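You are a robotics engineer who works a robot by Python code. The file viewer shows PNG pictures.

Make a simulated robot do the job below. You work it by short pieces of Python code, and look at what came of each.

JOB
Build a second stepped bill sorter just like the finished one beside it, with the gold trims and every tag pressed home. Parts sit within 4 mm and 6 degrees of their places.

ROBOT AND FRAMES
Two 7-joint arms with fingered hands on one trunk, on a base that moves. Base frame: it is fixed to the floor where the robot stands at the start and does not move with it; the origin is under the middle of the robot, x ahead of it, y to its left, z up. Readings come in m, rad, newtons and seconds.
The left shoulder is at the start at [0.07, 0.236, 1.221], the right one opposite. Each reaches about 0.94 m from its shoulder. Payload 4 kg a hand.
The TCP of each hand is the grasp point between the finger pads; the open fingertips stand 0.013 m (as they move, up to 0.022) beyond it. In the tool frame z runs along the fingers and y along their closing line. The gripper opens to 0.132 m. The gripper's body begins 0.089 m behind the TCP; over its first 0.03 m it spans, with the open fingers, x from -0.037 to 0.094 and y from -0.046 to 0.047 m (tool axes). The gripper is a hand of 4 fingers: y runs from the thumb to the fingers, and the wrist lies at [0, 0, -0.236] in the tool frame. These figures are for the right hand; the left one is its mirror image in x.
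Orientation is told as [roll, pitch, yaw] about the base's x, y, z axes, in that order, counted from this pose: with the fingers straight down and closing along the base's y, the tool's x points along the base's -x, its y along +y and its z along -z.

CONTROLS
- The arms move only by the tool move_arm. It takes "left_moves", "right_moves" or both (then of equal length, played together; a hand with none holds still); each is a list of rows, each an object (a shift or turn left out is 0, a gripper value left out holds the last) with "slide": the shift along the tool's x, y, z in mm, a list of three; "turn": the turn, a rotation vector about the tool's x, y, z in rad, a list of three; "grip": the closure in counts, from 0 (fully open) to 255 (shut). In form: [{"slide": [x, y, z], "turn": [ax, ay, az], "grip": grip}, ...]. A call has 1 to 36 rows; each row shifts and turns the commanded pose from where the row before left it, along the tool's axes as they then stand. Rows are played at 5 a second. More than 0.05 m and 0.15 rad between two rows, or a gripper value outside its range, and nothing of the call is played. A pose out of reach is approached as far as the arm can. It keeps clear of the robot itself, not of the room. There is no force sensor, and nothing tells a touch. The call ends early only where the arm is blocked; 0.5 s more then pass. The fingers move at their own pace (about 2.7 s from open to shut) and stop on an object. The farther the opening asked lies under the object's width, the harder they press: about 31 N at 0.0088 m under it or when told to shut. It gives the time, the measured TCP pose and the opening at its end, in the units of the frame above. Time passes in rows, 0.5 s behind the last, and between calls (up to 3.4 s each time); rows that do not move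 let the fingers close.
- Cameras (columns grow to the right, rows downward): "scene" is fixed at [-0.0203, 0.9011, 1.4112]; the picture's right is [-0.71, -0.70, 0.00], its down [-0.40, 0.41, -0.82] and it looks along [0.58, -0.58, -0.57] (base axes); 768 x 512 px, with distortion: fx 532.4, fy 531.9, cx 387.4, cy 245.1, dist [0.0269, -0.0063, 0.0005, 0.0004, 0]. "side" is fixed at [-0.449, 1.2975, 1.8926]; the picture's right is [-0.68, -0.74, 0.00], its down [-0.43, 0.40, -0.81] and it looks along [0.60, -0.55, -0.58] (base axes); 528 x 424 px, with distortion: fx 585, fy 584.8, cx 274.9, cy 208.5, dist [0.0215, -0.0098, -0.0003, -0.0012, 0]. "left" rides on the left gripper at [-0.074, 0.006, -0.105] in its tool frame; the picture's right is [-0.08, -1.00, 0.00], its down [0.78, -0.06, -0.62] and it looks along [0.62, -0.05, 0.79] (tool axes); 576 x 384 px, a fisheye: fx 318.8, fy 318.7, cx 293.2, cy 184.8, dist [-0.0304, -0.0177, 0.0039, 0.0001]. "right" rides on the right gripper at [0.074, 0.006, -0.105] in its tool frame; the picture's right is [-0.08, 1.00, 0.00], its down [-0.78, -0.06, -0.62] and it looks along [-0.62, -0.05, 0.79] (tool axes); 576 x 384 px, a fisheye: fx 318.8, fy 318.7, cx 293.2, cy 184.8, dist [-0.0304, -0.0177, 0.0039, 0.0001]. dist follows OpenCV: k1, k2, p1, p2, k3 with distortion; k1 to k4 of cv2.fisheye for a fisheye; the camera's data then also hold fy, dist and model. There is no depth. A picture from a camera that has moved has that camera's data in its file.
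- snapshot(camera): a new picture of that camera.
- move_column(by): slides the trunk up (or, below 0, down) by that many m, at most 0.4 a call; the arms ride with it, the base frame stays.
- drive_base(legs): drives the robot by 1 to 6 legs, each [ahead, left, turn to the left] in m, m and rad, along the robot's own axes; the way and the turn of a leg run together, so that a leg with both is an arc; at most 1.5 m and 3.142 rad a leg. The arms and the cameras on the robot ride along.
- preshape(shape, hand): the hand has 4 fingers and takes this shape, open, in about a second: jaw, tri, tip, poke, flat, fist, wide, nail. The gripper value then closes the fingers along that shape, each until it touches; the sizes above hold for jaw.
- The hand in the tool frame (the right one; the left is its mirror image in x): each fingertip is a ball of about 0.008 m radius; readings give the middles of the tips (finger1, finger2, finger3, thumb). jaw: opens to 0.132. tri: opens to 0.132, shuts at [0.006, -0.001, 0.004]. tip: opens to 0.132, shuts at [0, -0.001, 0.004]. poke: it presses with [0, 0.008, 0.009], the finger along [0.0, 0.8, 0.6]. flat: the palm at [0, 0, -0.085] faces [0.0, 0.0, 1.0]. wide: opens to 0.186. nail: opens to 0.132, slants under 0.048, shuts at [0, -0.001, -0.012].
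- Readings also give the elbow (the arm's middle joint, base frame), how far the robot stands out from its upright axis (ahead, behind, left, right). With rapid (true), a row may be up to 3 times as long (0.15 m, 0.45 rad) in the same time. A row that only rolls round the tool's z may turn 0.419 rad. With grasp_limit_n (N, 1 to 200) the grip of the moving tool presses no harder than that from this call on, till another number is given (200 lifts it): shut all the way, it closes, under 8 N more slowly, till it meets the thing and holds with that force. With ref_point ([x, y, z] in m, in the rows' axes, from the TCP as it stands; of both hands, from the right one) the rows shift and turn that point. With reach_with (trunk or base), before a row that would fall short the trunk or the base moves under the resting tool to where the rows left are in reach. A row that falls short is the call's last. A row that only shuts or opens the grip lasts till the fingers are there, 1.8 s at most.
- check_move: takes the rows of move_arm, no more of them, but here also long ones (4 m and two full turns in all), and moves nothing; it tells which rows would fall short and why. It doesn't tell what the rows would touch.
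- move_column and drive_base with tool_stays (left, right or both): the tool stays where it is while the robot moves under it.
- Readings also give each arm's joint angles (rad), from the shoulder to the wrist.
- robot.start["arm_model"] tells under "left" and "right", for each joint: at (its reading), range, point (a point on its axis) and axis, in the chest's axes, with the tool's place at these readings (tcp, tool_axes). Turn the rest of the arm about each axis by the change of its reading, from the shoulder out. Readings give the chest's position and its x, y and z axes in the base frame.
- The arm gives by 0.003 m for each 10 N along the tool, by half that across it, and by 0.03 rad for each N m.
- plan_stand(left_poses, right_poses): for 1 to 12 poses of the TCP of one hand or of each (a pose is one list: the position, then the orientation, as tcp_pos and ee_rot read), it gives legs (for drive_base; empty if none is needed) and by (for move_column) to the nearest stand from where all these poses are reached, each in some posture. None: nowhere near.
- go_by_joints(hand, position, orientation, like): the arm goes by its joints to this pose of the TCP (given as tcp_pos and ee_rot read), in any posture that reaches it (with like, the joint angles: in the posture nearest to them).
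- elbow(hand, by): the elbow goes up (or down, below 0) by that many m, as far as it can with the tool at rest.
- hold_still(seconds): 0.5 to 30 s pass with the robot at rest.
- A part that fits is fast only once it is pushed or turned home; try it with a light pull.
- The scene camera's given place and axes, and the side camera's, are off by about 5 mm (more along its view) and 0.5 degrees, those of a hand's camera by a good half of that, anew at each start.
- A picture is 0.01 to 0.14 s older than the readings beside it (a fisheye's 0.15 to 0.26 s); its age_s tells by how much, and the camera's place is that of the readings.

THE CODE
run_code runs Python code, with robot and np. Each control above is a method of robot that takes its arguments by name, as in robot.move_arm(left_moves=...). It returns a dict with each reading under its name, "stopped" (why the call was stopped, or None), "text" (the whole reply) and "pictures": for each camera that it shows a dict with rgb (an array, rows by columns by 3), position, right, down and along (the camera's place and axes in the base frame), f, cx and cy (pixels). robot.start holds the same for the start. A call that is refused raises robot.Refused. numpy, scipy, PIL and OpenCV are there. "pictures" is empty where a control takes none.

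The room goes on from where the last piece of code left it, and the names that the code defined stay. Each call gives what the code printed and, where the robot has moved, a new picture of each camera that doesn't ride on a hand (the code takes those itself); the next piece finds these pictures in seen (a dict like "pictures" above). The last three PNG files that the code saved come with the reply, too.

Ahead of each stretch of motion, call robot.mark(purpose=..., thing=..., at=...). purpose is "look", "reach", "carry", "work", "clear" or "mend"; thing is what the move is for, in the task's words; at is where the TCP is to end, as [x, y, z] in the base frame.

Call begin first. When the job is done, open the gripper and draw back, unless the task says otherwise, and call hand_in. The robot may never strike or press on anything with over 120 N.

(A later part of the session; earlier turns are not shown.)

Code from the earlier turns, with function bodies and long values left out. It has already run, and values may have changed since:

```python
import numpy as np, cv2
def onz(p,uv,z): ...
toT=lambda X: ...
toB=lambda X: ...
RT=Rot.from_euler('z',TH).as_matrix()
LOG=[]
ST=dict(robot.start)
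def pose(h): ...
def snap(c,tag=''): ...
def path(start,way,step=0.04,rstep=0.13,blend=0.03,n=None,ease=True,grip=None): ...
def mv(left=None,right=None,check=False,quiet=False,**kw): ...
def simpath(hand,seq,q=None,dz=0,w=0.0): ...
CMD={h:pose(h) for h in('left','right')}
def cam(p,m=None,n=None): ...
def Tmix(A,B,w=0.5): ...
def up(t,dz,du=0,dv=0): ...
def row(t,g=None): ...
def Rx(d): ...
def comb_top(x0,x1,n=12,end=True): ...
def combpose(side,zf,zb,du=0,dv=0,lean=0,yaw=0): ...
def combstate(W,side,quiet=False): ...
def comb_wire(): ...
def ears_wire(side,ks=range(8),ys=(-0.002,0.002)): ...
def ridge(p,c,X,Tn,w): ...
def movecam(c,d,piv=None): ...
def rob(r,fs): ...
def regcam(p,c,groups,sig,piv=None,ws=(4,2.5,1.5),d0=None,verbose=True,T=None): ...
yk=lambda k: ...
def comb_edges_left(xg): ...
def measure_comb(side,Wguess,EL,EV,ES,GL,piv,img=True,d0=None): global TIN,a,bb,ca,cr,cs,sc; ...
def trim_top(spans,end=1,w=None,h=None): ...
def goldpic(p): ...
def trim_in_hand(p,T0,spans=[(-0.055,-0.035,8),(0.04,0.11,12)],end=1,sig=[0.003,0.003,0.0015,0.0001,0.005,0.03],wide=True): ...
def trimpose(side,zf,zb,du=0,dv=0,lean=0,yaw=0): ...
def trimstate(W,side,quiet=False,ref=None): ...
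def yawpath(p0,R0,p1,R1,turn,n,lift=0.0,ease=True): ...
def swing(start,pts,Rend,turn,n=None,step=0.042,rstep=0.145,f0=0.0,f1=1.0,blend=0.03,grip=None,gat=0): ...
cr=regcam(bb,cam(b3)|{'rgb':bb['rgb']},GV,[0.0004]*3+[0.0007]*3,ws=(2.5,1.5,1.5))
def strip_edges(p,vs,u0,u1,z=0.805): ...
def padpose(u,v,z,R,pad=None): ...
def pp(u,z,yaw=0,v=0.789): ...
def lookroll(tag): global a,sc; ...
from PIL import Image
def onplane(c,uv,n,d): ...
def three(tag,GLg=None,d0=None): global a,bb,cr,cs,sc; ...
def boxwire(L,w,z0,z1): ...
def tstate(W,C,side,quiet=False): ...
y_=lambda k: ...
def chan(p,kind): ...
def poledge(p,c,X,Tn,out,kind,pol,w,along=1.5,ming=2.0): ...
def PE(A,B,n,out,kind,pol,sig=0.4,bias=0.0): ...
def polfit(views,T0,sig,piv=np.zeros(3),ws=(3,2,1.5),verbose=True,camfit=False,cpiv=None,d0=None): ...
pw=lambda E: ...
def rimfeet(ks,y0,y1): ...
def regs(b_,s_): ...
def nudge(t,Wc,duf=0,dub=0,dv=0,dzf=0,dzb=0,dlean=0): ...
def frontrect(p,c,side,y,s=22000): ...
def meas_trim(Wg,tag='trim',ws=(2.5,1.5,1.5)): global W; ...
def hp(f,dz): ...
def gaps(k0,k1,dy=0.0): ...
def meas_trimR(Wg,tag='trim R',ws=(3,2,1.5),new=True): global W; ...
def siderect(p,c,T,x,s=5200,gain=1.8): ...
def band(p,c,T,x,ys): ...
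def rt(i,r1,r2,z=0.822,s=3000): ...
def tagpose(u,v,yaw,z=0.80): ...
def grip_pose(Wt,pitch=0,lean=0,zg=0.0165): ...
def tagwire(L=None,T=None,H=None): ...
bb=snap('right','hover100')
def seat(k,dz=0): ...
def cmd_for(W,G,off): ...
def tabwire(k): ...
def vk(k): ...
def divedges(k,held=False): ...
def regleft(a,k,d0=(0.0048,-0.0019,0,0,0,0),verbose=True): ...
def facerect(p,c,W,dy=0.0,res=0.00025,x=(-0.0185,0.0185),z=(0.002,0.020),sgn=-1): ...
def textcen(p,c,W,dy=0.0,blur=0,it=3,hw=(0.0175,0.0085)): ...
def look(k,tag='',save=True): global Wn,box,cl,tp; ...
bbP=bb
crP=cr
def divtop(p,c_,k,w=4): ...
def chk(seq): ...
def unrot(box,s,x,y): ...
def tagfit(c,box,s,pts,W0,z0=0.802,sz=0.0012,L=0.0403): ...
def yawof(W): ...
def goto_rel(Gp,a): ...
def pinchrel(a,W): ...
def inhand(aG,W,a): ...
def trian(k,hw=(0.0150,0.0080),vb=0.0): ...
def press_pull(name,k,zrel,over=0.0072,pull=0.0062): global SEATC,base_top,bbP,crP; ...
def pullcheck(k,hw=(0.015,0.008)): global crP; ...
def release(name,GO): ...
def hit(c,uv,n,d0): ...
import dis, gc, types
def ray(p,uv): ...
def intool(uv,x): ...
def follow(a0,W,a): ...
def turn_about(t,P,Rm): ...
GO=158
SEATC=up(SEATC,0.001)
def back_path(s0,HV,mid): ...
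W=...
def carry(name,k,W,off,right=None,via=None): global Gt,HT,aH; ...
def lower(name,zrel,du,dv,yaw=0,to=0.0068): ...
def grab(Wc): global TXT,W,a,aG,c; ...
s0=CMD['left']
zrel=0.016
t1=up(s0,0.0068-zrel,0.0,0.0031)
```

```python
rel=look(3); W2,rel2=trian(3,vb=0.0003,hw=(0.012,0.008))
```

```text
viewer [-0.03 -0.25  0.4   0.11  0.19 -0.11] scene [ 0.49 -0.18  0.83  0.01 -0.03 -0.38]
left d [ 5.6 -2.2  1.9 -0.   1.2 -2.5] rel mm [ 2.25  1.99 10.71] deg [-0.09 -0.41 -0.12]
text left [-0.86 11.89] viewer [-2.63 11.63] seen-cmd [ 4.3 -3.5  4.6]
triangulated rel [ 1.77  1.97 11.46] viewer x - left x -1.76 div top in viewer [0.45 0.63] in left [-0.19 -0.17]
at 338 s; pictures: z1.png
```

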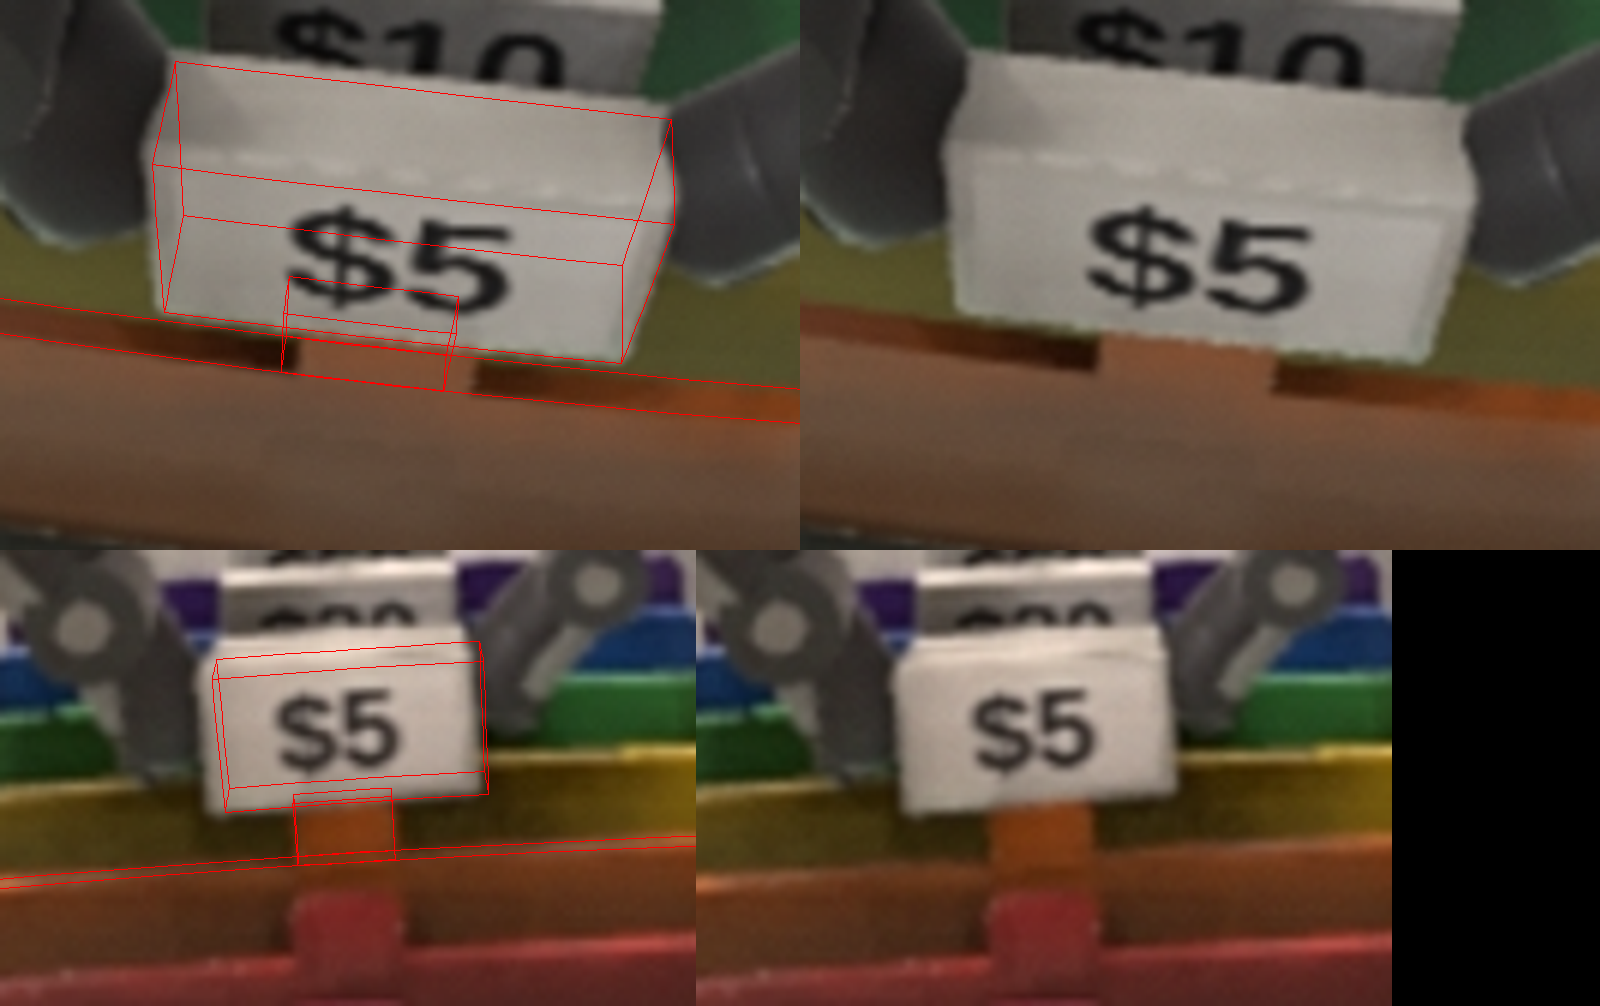

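```python
s0=CMD['left']
t1=up(s0,0.0012,-0.0003,-0.0026)
robot.mark(purpose='work',thing='$5 tag',at=list(toB(t1[0])))
mv(left=[row(up(s0,0.0034,-0.0002,-0.0006)),row(up(s0,0.0034,-0.0003,-0.0026)),row(t1),row(t1)])
```

```text
left T [0.5333 0.7732 0.8934] rpyT [  5.1    2.41 -90.59] gap 0.0365 q [1.665, 0.483, -1.911, 1.599, -1.18, 0.03, 1.548] elb [0.24 0.71 1.29]
   err mm [ 2.  -0.6  1.9] deg [-0.18 -0.3   0.05] rows 4 t 339.3
at 339 s; pictures: scene, side
```

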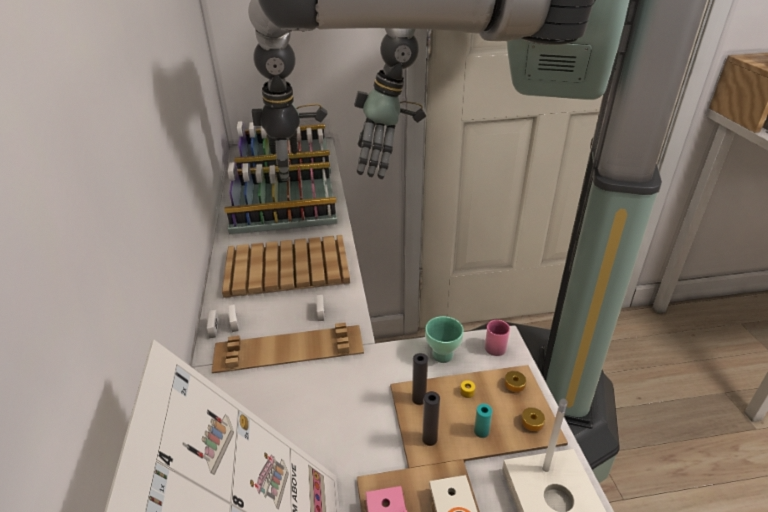

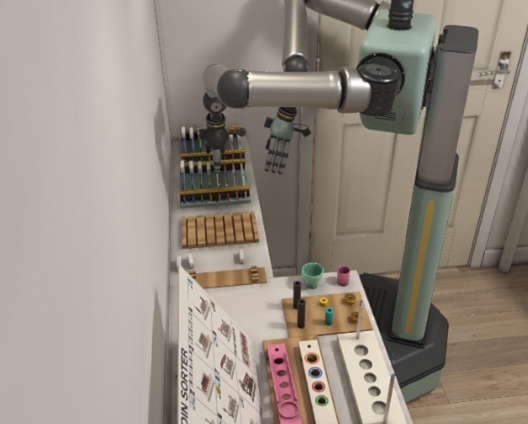

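```python
rel=look(3); W2,rel2=trian(3,vb=0.0003,hw=(0.012,0.008))
```

```text
viewer [ 0.01 -0.23  0.32  0.07  0.12 -0.12] scene [ 0.56 -0.07  0.77  0.01 -0.03 -0.21]
left d [ 4.8 -2.7  3.   0.1  0.9 -2.6] rel mm [ 3.26  0.   13.  ] deg [-0.05 -0.33 -0.12]
text left [-0.82 11.88] viewer [-3.21  9.38] seen-cmd [ 5.6 -2.9  5.7]
triangulated rel [ 2.91  1.89 10.85] viewer x - left x -2.5 div top in viewer [0.02 0.27] in left [-0.16 -0.2 ]
at 339 s; pictures: z1.png
```

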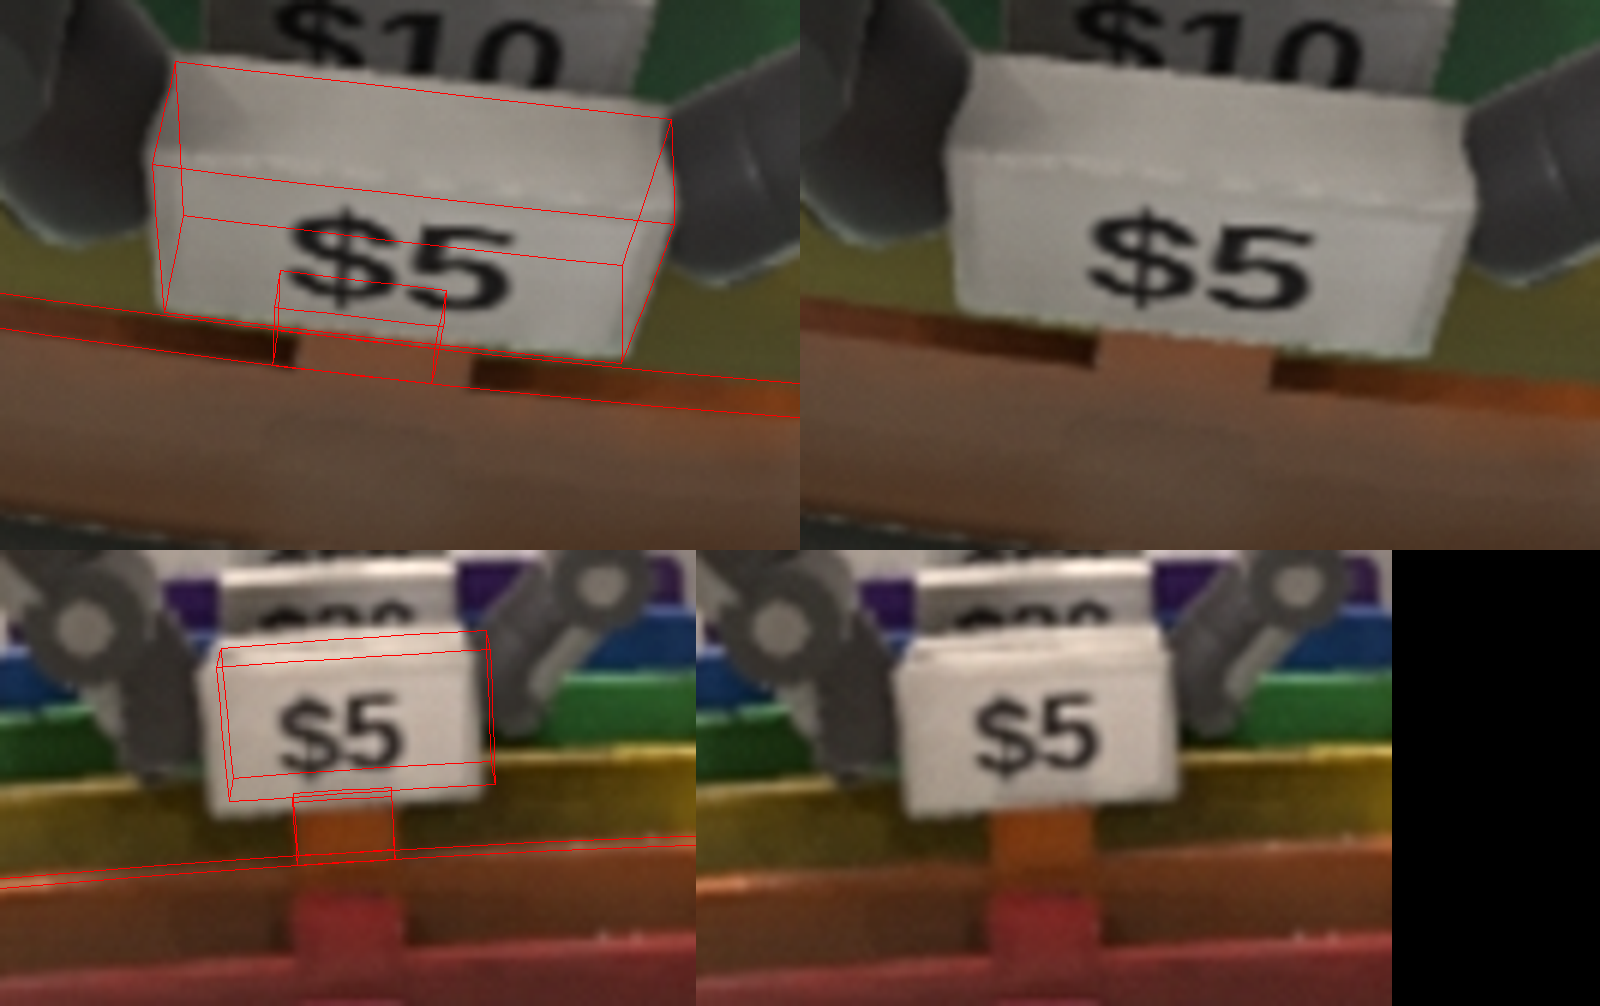

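```python
s0=CMD['left']
t1=up(s0,0.0052,-0.0005,-0.0010)
robot.mark(purpose='mend',thing='$5 tag',at=list(toB(t1[0])))
mv(left=[row(up(s0,0.0048)),row(t1),row(t1)])
```

```text
left T [0.5317 0.7723 0.8962] rpyT [  5.1    2.41 -90.59] gap 0.0365 q [1.67, 0.492, -1.908, 1.614, -1.187, 0.03, 1.553] elb [0.23 0.71 1.29]
   err mm [ 0.9 -0.5 -0.5] deg [-0.18 -0.3   0.05] rows 3 t 340.2
at 340 s; pictures: scene, side
```

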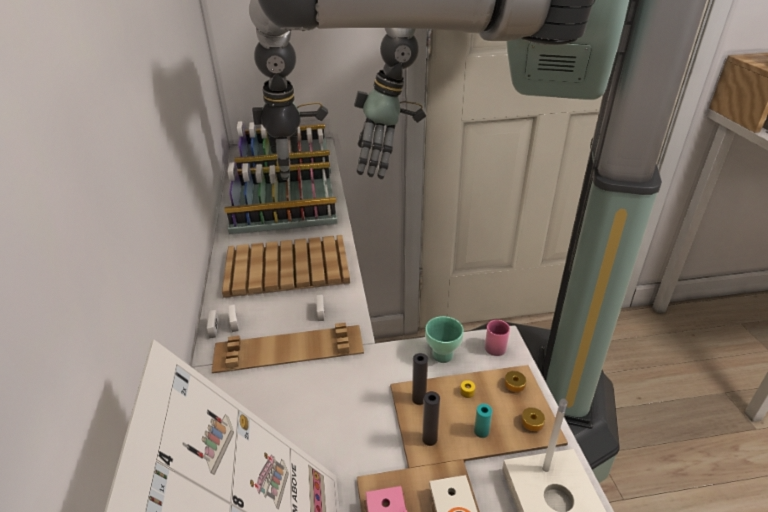

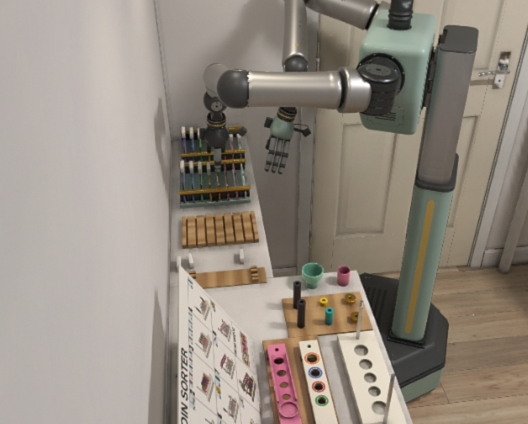

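```python
rel=look(3); W2,rel2=trian(3,vb=0.0003,hw=(0.012,0.008))
```

```text
viewer [ 0.02 -0.19  0.35  0.11  0.18 -0.17] scene [ 0.44 -0.15  1.02 -0.   -0.03 -0.13]
left d [ 4.  -1.6  0.6 -1.6  1.2 -1.8] rel mm [ 1.33 -1.41 13.33] deg [-0.13 -0.27 -0.15]
text left [-0.73 11.78] viewer [-2.3  11.42] seen-cmd [ 4.2 -3.3  0.8]
triangulated rel [ 1.   -1.34 13.83] viewer x - left x -1.57 div top in viewer [0.6  0.74] in left [ 0.13 -0.14]
at 340 s; pictures: z1.png
```

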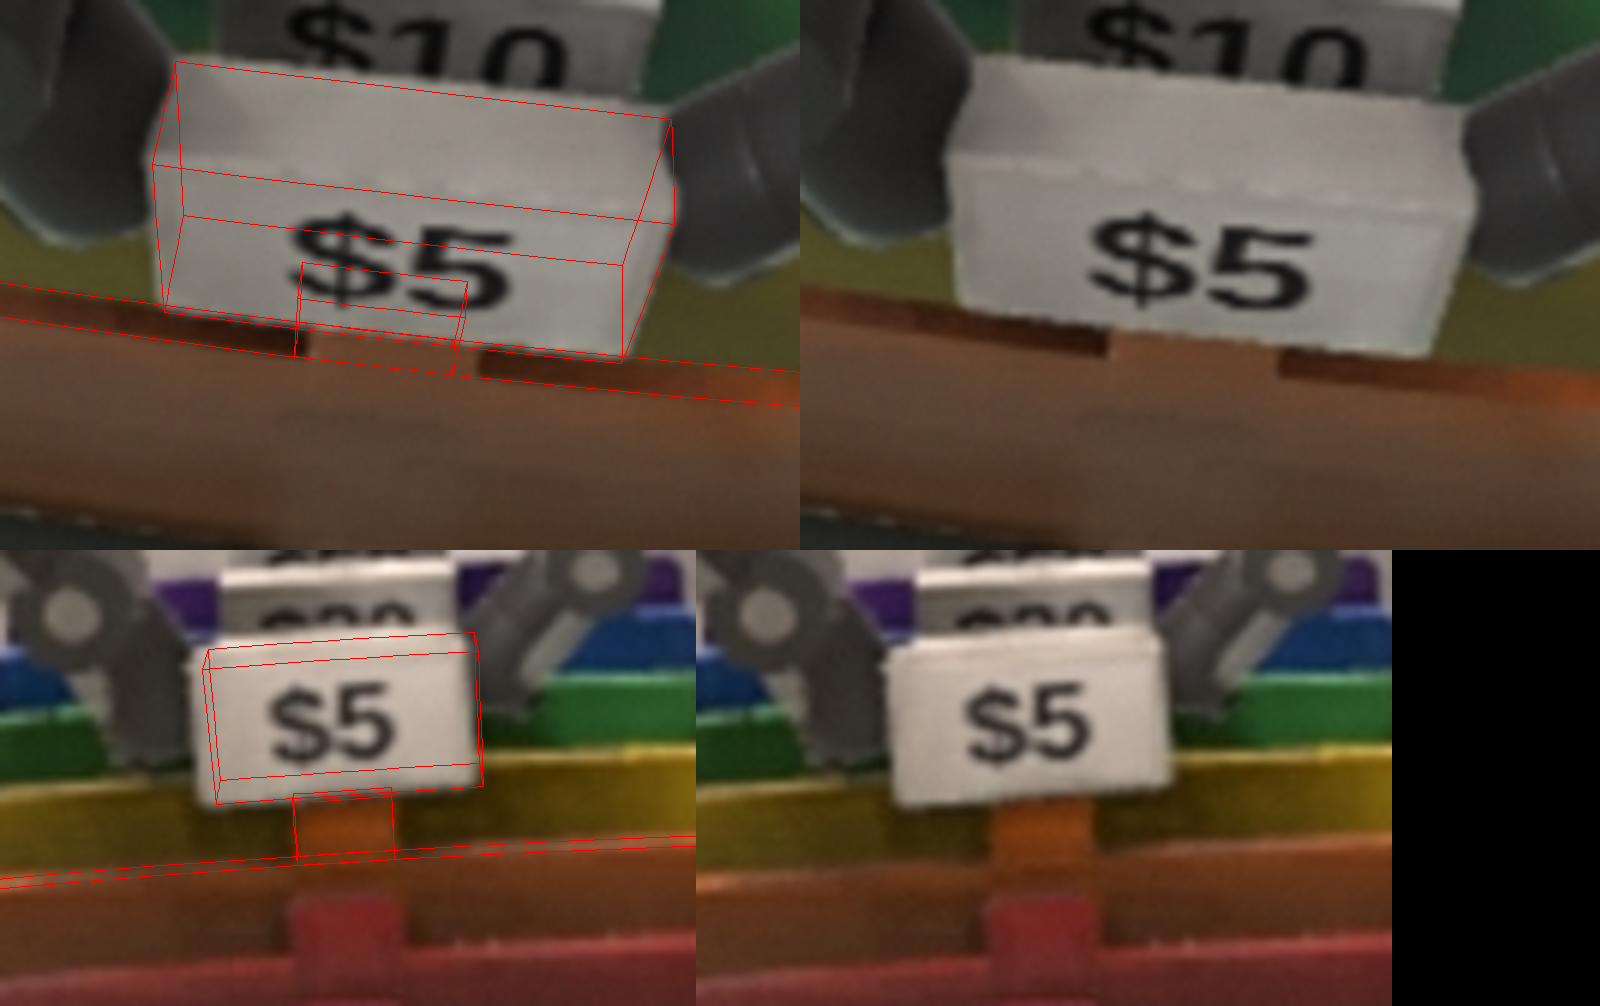

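```python
s0=CMD['left']; zrel=0.0134
t1=up(s0,0.0072-zrel,0.0001,0.0010)
robot.mark(purpose='work',thing='$5 tag',at=list(toB(t1[0])))
mv(left=[row(up(t1,0.0052)),row(up(t1,0.0012)),row(t1)])
```

```text
left T [0.5313 0.7744 0.8908] rpyT [  5.1    2.41 -90.59] gap 0.0365 q [1.66, 0.487, -1.909, 1.602, -1.178, 0.024, 1.546] elb [0.23 0.71 1.29]
   err mm [0.5 0.6 0.3] deg [-0.18 -0.3   0.05] rows 3 t 341.2
at 341 s; pictures: scene, side
```

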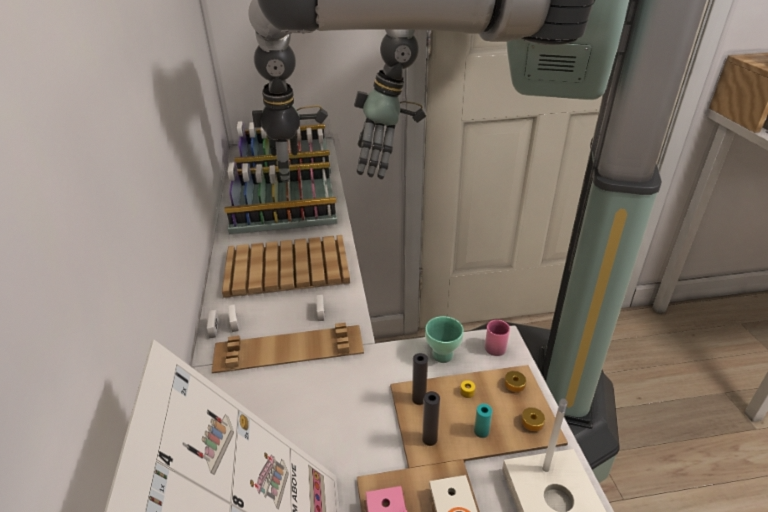

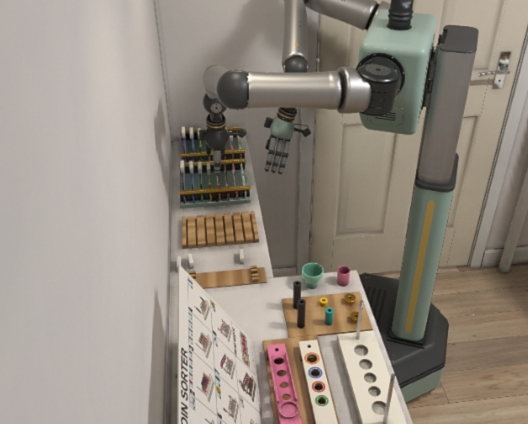

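```python
rel=look(3); W2,rel2=trian(3,vb=0.0003,hw=(0.012,0.008))
```

```text
viewer [-0.05 -0.17  0.33  0.11  0.25 -0.15] scene [ 0.5  -0.09  0.81  0.01 -0.03 -0.19]
left d [ 5.4 -2.6 -1.   5.2  0.2 -4.8] rel mm [ 1.29 -0.76  7.02] deg [ 0.32 -0.37 -0.14]
text left [-0.73 11.77] viewer [-2.01 11.55] seen-cmd [ 4.  -3.8  0.7]
triangulated rel [ 0.94 -0.83  7.7 ] viewer x - left x -1.27 div top in viewer [0.67 0.74] in left [-0.3  -0.11]
at 341 s; pictures: z1.png
```

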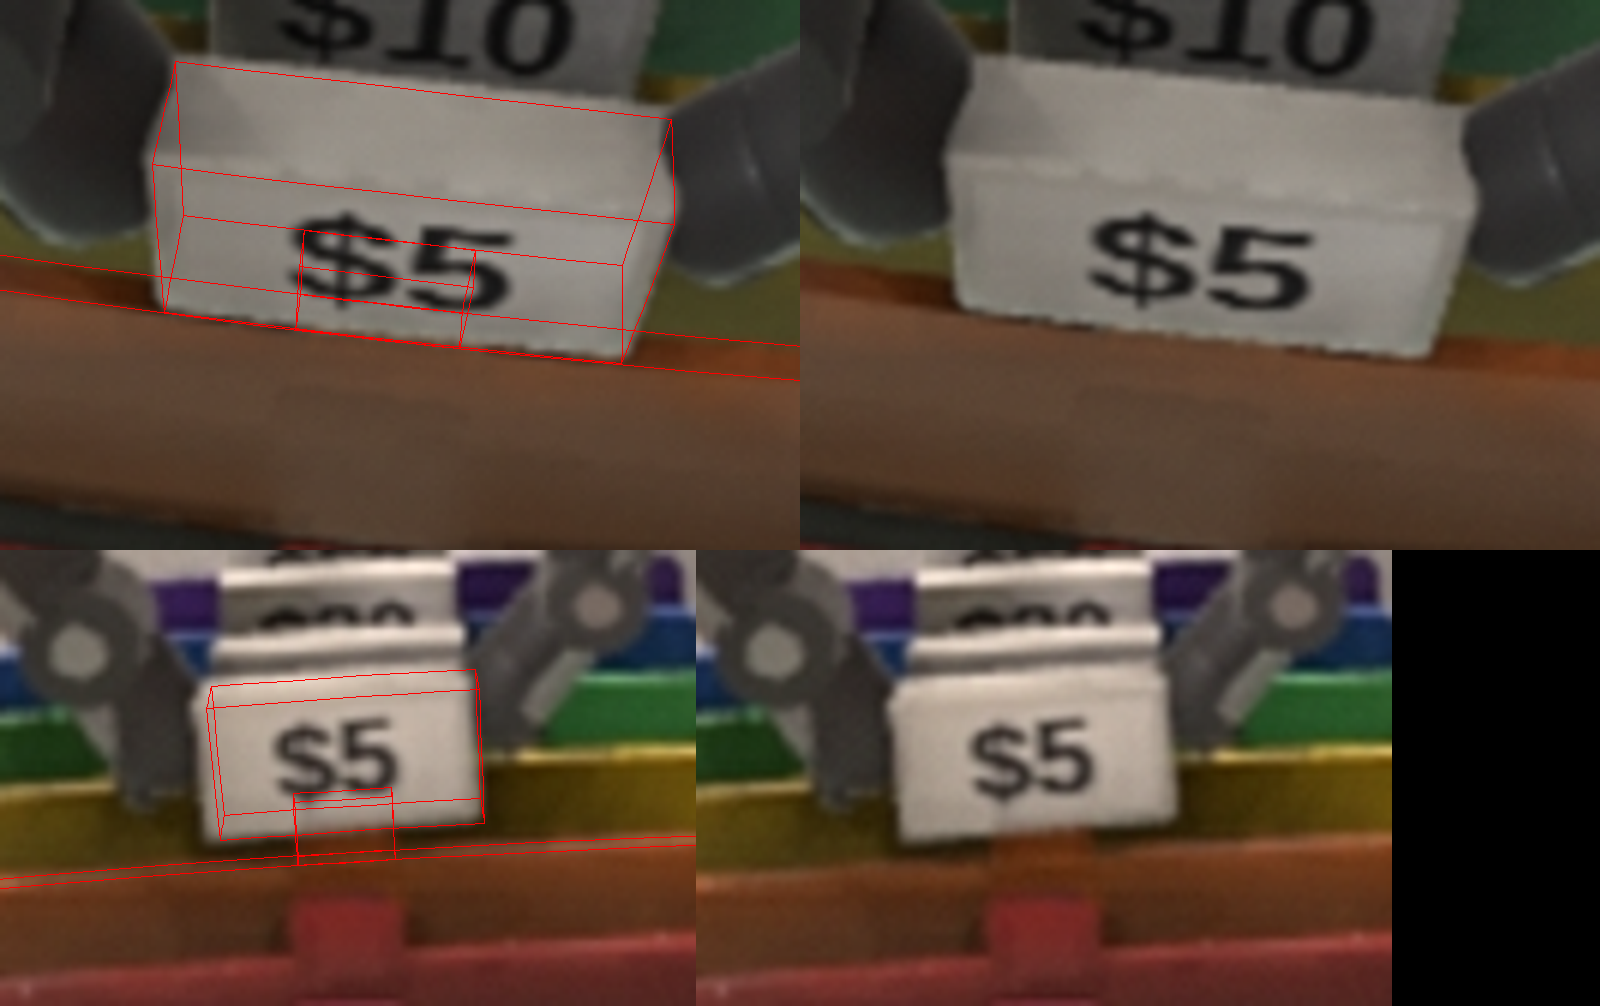

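```python
def press_pull(name,k,zrel,over=0.0072,pull=0.0055):
    global SEATC,bbP,crP,base_top
    base_top=divtop(bb,cr,k,2); s0=CMD['left']; SEATC=up(s0,-zrel)
    t1=up(SEATC,-over); robot.mark(purpose='work',thing=name+' tag',at=list(toB(t1[0])))
    mv(left=path(s0,[t1],n=4)); print('press about',round((pose('left')[0][2]-t1[0][2]+0.001)/0.0003),'N')
    bbP=snap('right','pressed')
    t2=up(SEATC,pull); robot.mark(purpose='work',thing=name+' tag',at=list(toB(t2[0])))
    mv(left=[row(up(SEATC,-0.001)),row(up(t2,-0.001)),row(t2)])
press_pull('$5',3,0.0068,over=0.0075,pull=0.0052)
```

```text
left T [0.5316 0.7729 0.8829] rpyT [  5.21   2.75 -90.65] gap 0.0364 q [1.642, 0.483, -1.913, 1.59, -1.166, 0.01, 1.538] elb [0.24 0.71 1.28]
   err mm [ 0.8 -0.9  6.7] deg [ 0.16 -0.42 -0.01] rows 4 t 342.4
press about 26 N
left T [0.5296 0.7731 0.8891] rpyT [  5.16   2.46 -90.54] gap 0.0365 q [1.653, 0.49, -1.906, 1.602, -1.18, 0.017, 1.545] elb [0.23 0.71 1.28]
   err mm [-1.2 -0.7  0.2] deg [-0.12 -0.36  0.1 ] rows 3 t 343.3
at 343 s; pictures: scene, side
```

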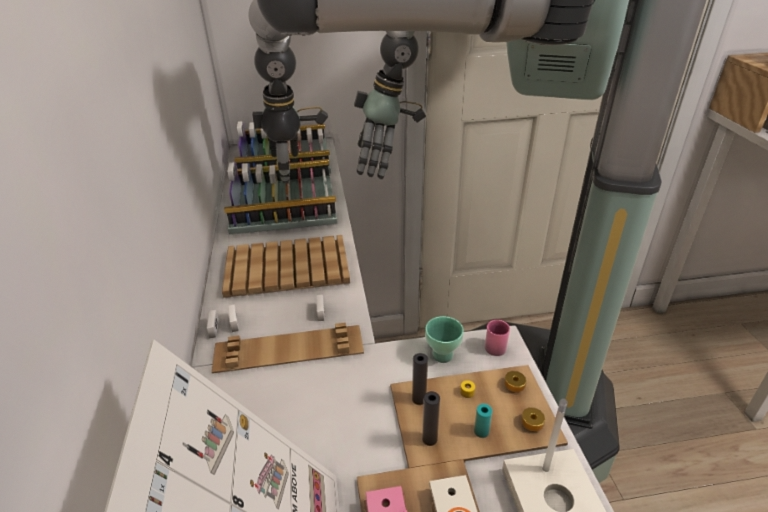

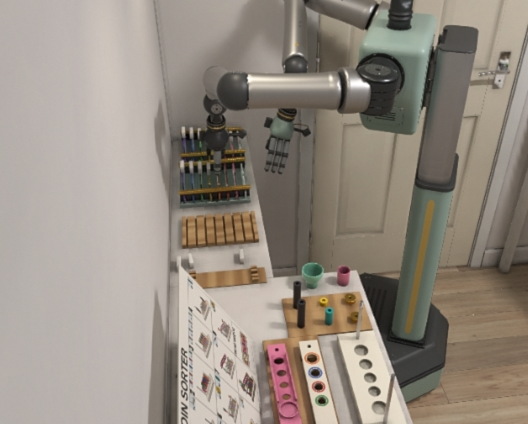

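```python
pullcheck(3,hw=(0.012,0.008))
```

```text
viewer [ 0.37 -0.03  0.41  0.23 -0.01 -0.43] scene [ 0.53  0.04  0.67  0.03 -0.03 -0.41]
print pressed [-0.53 11.31] pulled [-1.44 14.17] divider before [0.67 0.74] pressed [0.25 0.33] pulled [2.38 3.57]
at 343 s; pictures: z2.png
```

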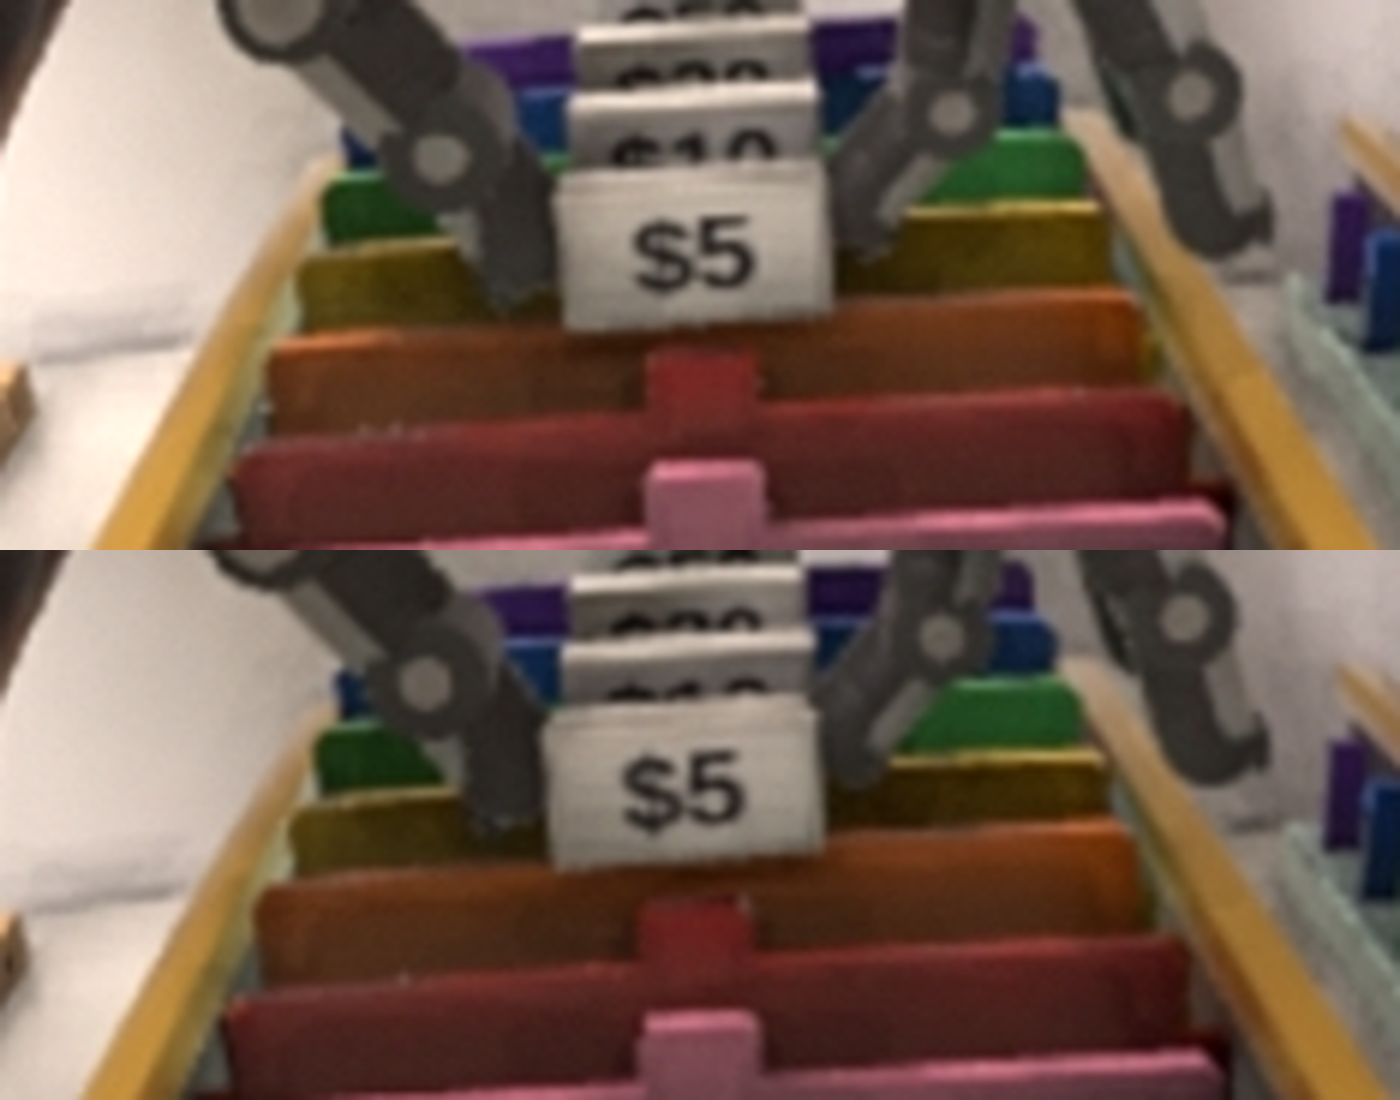

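```python
print('elbow R',toT(ST['right_elbow']),'L',toT(ST['left_elbow']),'chest',toT(ST['chest position']),ST['robot x, y, heading'],ST['stands out'],ST['trunk travel left (down, up)'])
print(ST['right_joint angles'], robot.start['arm_model']['right']['range'])
print(np.round(np.array(ST['chest axes'])@RT,3))
for p in LOG[::6]:
    s=p['st']
    if 'right_elbow' in s: print(p['id'],np.round(toT(s['right_tcp_pos']),3),np.round(toT(s['right_elbow']),3),end=' | ')
sd=snap('side'); cd=cam(sd)
Image.fromarray(sd['rgb']).resize((1320,1060),Image.LANCZOS).save('z1.png')
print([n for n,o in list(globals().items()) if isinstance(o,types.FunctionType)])
```

```text
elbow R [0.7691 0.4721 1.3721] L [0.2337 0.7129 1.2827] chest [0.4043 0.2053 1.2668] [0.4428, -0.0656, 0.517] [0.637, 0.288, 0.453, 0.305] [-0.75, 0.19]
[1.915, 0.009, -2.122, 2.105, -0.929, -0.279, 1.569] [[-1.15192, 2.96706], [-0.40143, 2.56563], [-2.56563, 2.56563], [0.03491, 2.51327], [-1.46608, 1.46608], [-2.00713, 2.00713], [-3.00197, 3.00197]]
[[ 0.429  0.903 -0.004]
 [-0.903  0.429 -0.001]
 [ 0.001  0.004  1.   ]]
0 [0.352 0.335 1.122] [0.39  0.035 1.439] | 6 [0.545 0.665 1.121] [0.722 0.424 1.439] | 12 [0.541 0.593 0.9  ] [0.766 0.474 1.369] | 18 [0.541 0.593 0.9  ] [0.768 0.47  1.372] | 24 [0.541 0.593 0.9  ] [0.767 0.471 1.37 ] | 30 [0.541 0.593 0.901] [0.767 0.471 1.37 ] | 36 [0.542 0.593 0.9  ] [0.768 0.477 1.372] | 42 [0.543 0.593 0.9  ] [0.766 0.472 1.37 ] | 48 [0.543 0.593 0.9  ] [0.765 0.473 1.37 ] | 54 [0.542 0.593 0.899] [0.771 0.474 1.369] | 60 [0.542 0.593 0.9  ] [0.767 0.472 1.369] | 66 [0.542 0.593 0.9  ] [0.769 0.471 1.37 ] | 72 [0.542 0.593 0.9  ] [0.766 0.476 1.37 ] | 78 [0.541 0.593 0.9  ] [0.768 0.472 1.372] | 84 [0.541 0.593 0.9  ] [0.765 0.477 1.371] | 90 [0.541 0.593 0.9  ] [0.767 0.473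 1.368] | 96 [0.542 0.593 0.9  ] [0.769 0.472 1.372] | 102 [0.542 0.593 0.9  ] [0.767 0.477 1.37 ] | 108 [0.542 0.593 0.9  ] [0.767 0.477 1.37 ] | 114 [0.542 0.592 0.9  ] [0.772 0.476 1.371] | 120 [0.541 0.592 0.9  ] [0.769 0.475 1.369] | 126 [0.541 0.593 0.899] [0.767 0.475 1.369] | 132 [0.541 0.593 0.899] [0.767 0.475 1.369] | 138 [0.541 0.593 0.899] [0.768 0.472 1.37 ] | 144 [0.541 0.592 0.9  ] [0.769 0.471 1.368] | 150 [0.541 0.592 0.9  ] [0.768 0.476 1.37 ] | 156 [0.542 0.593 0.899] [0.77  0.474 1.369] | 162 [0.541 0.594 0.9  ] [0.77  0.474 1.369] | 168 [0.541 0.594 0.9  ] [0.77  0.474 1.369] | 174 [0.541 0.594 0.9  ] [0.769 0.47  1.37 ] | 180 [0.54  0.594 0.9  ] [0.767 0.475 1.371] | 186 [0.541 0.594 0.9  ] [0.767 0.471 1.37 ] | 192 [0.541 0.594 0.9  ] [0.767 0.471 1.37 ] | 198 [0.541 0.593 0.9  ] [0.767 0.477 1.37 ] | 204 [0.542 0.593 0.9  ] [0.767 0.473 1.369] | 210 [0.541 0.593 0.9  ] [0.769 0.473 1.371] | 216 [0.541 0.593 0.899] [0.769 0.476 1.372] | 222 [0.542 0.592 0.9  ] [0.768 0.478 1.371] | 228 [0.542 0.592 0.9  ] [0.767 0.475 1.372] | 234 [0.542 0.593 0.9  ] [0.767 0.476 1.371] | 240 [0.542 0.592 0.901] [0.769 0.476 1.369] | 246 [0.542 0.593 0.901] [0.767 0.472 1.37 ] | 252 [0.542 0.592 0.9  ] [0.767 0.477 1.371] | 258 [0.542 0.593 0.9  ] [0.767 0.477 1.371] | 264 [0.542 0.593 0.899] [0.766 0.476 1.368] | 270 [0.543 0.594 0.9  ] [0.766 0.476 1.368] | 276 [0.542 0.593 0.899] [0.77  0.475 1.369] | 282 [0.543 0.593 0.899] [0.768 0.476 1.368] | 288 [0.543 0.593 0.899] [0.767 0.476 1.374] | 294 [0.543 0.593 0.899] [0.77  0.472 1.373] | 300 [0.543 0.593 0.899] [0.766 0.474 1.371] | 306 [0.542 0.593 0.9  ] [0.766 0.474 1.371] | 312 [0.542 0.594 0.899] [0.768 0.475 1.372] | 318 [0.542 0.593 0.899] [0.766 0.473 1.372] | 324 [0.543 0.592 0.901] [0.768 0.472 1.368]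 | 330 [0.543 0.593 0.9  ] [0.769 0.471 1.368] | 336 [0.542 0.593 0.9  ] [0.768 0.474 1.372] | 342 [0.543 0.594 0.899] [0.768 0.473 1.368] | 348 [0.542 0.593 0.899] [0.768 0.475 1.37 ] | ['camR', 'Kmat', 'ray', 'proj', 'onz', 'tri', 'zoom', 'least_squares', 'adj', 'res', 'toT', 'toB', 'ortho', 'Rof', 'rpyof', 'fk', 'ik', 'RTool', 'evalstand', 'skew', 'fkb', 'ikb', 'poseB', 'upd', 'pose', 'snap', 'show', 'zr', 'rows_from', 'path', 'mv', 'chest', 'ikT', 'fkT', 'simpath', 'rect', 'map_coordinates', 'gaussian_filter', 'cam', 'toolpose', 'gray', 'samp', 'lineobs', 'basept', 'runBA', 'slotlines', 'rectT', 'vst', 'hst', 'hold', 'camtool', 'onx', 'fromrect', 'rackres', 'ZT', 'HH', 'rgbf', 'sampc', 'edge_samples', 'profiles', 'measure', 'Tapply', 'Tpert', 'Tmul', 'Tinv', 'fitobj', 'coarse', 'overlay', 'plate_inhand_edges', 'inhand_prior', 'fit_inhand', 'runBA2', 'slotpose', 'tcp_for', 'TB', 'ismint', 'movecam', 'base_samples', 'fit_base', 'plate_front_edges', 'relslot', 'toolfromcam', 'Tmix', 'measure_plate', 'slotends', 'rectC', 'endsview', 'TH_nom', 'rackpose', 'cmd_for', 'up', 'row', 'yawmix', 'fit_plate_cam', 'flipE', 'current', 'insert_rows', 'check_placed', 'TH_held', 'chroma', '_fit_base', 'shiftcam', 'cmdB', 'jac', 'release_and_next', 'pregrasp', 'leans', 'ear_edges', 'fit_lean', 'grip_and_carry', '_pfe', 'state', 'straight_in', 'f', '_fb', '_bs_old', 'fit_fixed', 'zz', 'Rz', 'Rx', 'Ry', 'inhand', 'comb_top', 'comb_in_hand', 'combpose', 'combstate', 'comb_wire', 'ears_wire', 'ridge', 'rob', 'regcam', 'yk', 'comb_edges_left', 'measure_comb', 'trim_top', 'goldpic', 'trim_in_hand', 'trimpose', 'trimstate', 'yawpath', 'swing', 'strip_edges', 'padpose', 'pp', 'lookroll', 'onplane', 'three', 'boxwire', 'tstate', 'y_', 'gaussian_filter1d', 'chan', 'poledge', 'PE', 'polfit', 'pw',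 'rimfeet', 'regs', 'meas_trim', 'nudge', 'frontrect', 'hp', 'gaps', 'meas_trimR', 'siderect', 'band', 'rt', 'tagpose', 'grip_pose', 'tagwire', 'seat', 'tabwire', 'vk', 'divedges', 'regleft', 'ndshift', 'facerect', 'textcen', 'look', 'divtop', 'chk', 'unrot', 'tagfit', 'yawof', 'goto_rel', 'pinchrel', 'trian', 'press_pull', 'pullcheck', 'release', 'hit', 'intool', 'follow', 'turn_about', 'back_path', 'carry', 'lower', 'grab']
at 343 s; pictures: z1.png
```

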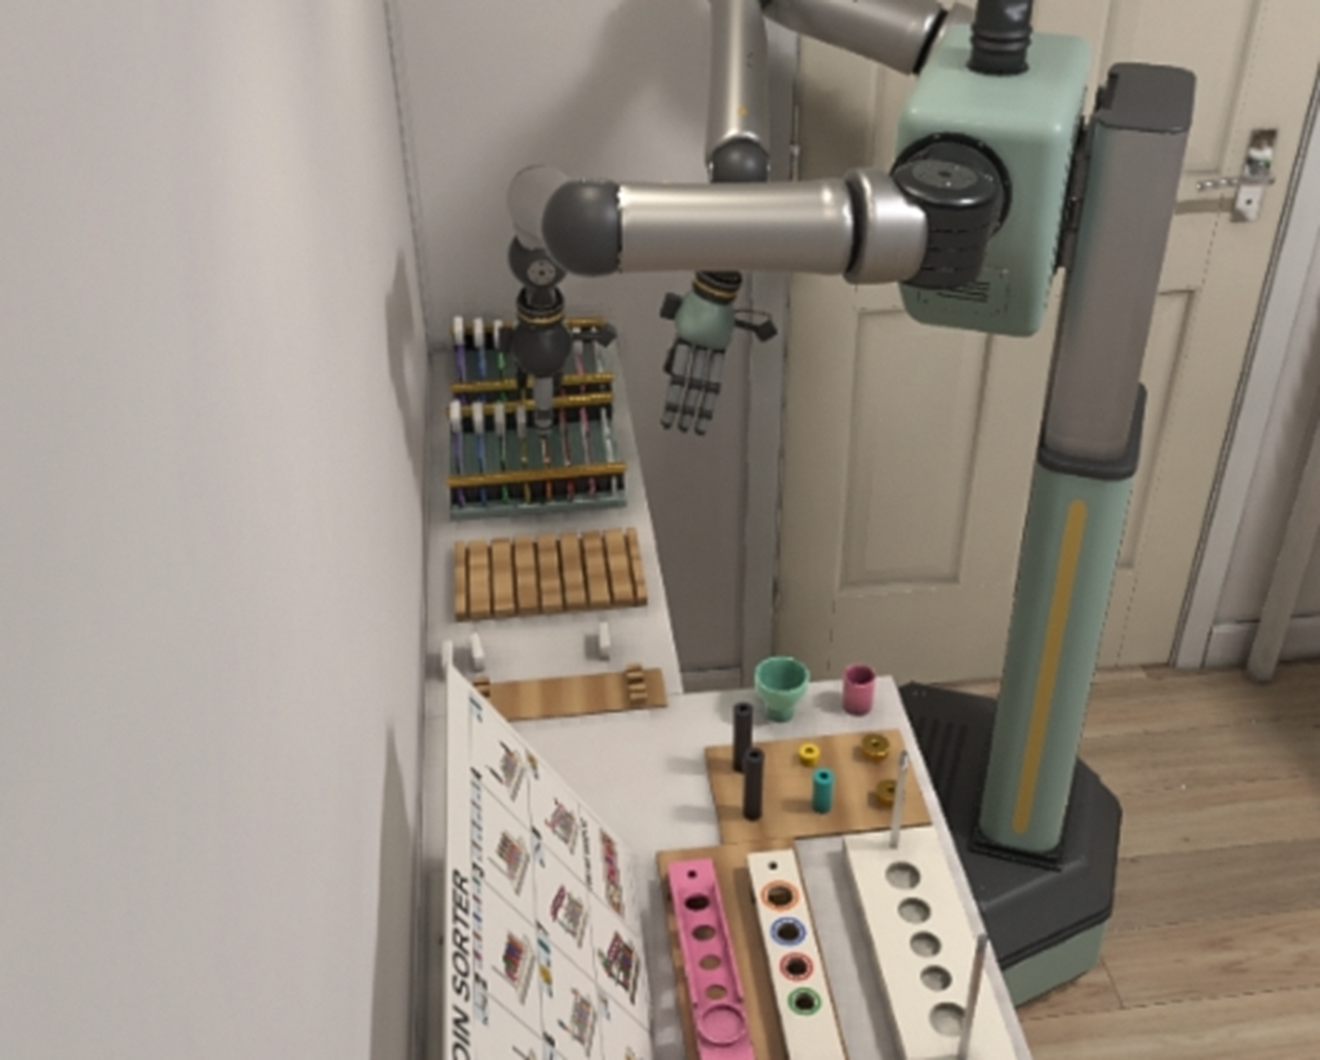

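```python
cs_=cam(sd)
print('door foot',onz(cs_,(1000/2.5,680/2.5),0.0),onz(cs_,(720/2.5,688/2.5),0.0),'shelf far corner',onz(cs_,(432/2.5,348/2.5),0.80))
```

```text
door foot [[ 0.8833 -0.0748  0.    ]] [[0.9378 0.4613 0.    ]] shelf far corner [[0.8928 0.9222 0.8   ]]
at 343 s; pictures: none, as the robot has not moved
```

```python
r0=CMD['right']; RB=(np.array([0.535,0.518,0.900]),Rx(-4)@r0[1]); print(np.round(RB[1][:,2],3),np.round(r0[1][:,2],3))
rseq=path(r0,[RB],n=6)
q=simpath('right',rseq)
Wt=tagpose(0.1485,0.9062,-4,z=0.801); Gp=grip_pose(Wt,16,7,zg=0.0158); HV=up(Gp,0.030,0.0,-0.002)
s0=up(SEATC,0.0008); s1=up(s0,0.014)
seq=[row(s1)]+path(s1,[up(s0,0.044),(np.array([0.43,0.795,s0[0][2]+0.044]),Tmix(s0,HV,0.3)[1]),(HV[0]+[0.035,-0.02,0.02],HV[1]),up(HV,0.002)],step=0.046,blend=0.04)+[row(HV)]
print(np.round([r[0] for r in seq],3))
rs=[row(r0)]*2+rseq
mv(left=[row(s0)]+seq+[row(up(Gp,0.01)),row(Gp)],right=[row(r0)]+rs,check=True)
```

```text
[ 0.     0.242 -0.97 ] [ 0.     0.309 -0.951]
[0.54  0.585 0.898] [ 1.91 -0.   -2.12  2.11 -0.94 -0.27  1.58] 0.0 elb [0.77 0.48 1.37]
[0.539 0.57  0.899] [ 1.92 -0.   -2.11  2.14 -0.95 -0.27  1.62] 0.0 elb [0.77 0.48 1.37]
[0.538 0.555 0.899] [ 1.92 -0.01 -2.11  2.18 -0.96 -0.28  1.65] 0.0 elb [0.76 0.48 1.37]
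[0.537 0.54  0.899] [ 1.92 -0.01 -2.1   2.22 -0.97 -0.28  1.69] 0.0 elb [0.76 0.48 1.37]
[0.536 0.525 0.9  ] [ 1.92 -0.01 -2.09  2.25 -0.98 -0.28  1.73] 0.0 elb [0.76 0.48 1.37]
[0.535 0.518 0.9  ] [ 1.93 -0.02 -2.09  2.27 -0.99 -0.28  1.75] 0.0 elb [0.76 0.48 1.37]
[[0.531 0.774 0.899]
 [0.53  0.774 0.92 ]
 [0.495 0.781 0.929]
 [0.451 0.791 0.928]
 [0.409 0.803 0.923]
 [0.368 0.817 0.914]
 [0.327 0.832 0.905]
 [0.286 0.846 0.895]
 [0.245 0.861 0.886]
 [0.204 0.875 0.876]
 [0.166 0.893 0.863]
 [0.148 0.903 0.854]
 [0.148 0.903 0.852]]
every row is in reach
left fingertips at the last pose, as now bent (base frame): [[0.684, 0.588, 0.819], [0.659, 0.639, 0.818], [0.712, 0.622, 0.833], [0.62, 0.672, 0.814]]
right fingertips at the last pose, as now bent (base frame): [[0.663, 0.141, 0.892], [0.675, 0.16, 0.898], [0.688, 0.178, 0.903], [0.797, 0.074, 0.898]]
at 343 s; pictures: scene, side
```

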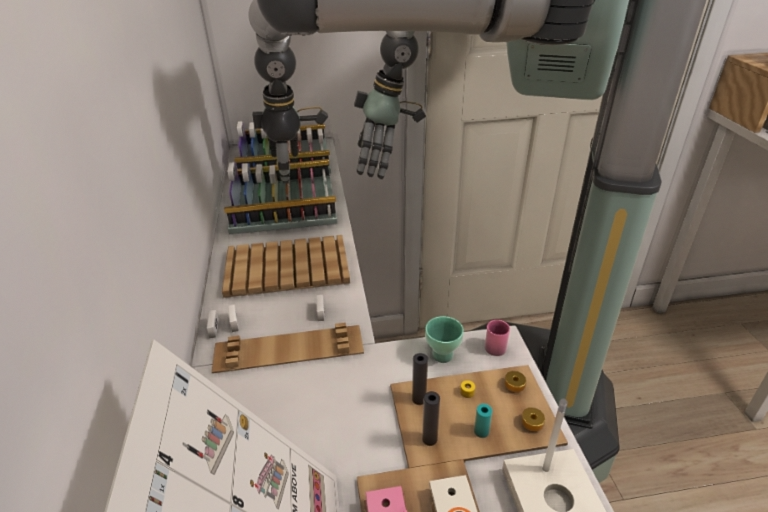

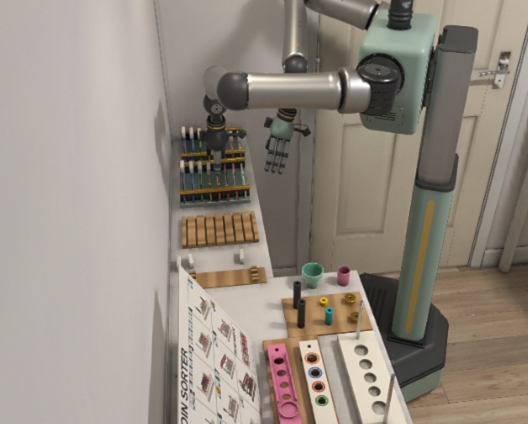

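```python
HV=up(Gp,0.030,0.0,-0.004)
seq=[row(s1)]+path(s1,[up(s0,0.044),(np.array([0.43,0.795,s0[0][2]+0.044]),Tmix(s0,HV,0.3)[1]),(HV[0]+[0.035,-0.02,0.02],HV[1]),up(HV,0.002)],step=0.046,blend=0.04)+[row(HV)]
release('$5',GO)
if ST['left_finger_gap']>0.044:
    robot.mark(purpose='reach',thing='$2 tag',at=list(toB(Gp[0])))
    mv(left=seq,right=[row(r0)]+path(r0,[RB],n=7))
print(toT(ST['right_elbow']))
```

```text
left T [0.532  0.7744 0.885 ] rpyT [  5.16   2.46 -90.54] gap 0.0504 q [1.644, 0.487, -1.908, 1.593, -1.175, 0.014, 1.539] elb [0.23 0.71 1.28]
   err mm [1.1 0.5 0.5] deg [-0.12 -0.36  0.1 ] rows 2 t 345.0
left T [0.1447 0.8992 0.8511] rpyT [  7.33  15.81 -93.63] gap 0.0504 q [1.681, 1.37, -2.087, 1.614, -0.862, -0.049, 0.593] elb [-0.04  0.6   1.27]
   err mm [-3.6 -1.6 -0.5] deg [-0.21 -0.31  0.28] rows 13 t 348.1
right T [0.537  0.5156 0.9027] rpyT [ -0.   -14.15  90.  ] gap 0.132 q [1.92, -0.009, -2.093, 2.29, -0.997, -0.298, 1.752] elb [0.76 0.47 1.38]
   err mm [ 2.  -2.4  2.7] deg [0.15 0.   0.  ] rows 13 t 348.1
[0.7613 0.4729 1.3776]
at 348 s; pictures: scene, side
```

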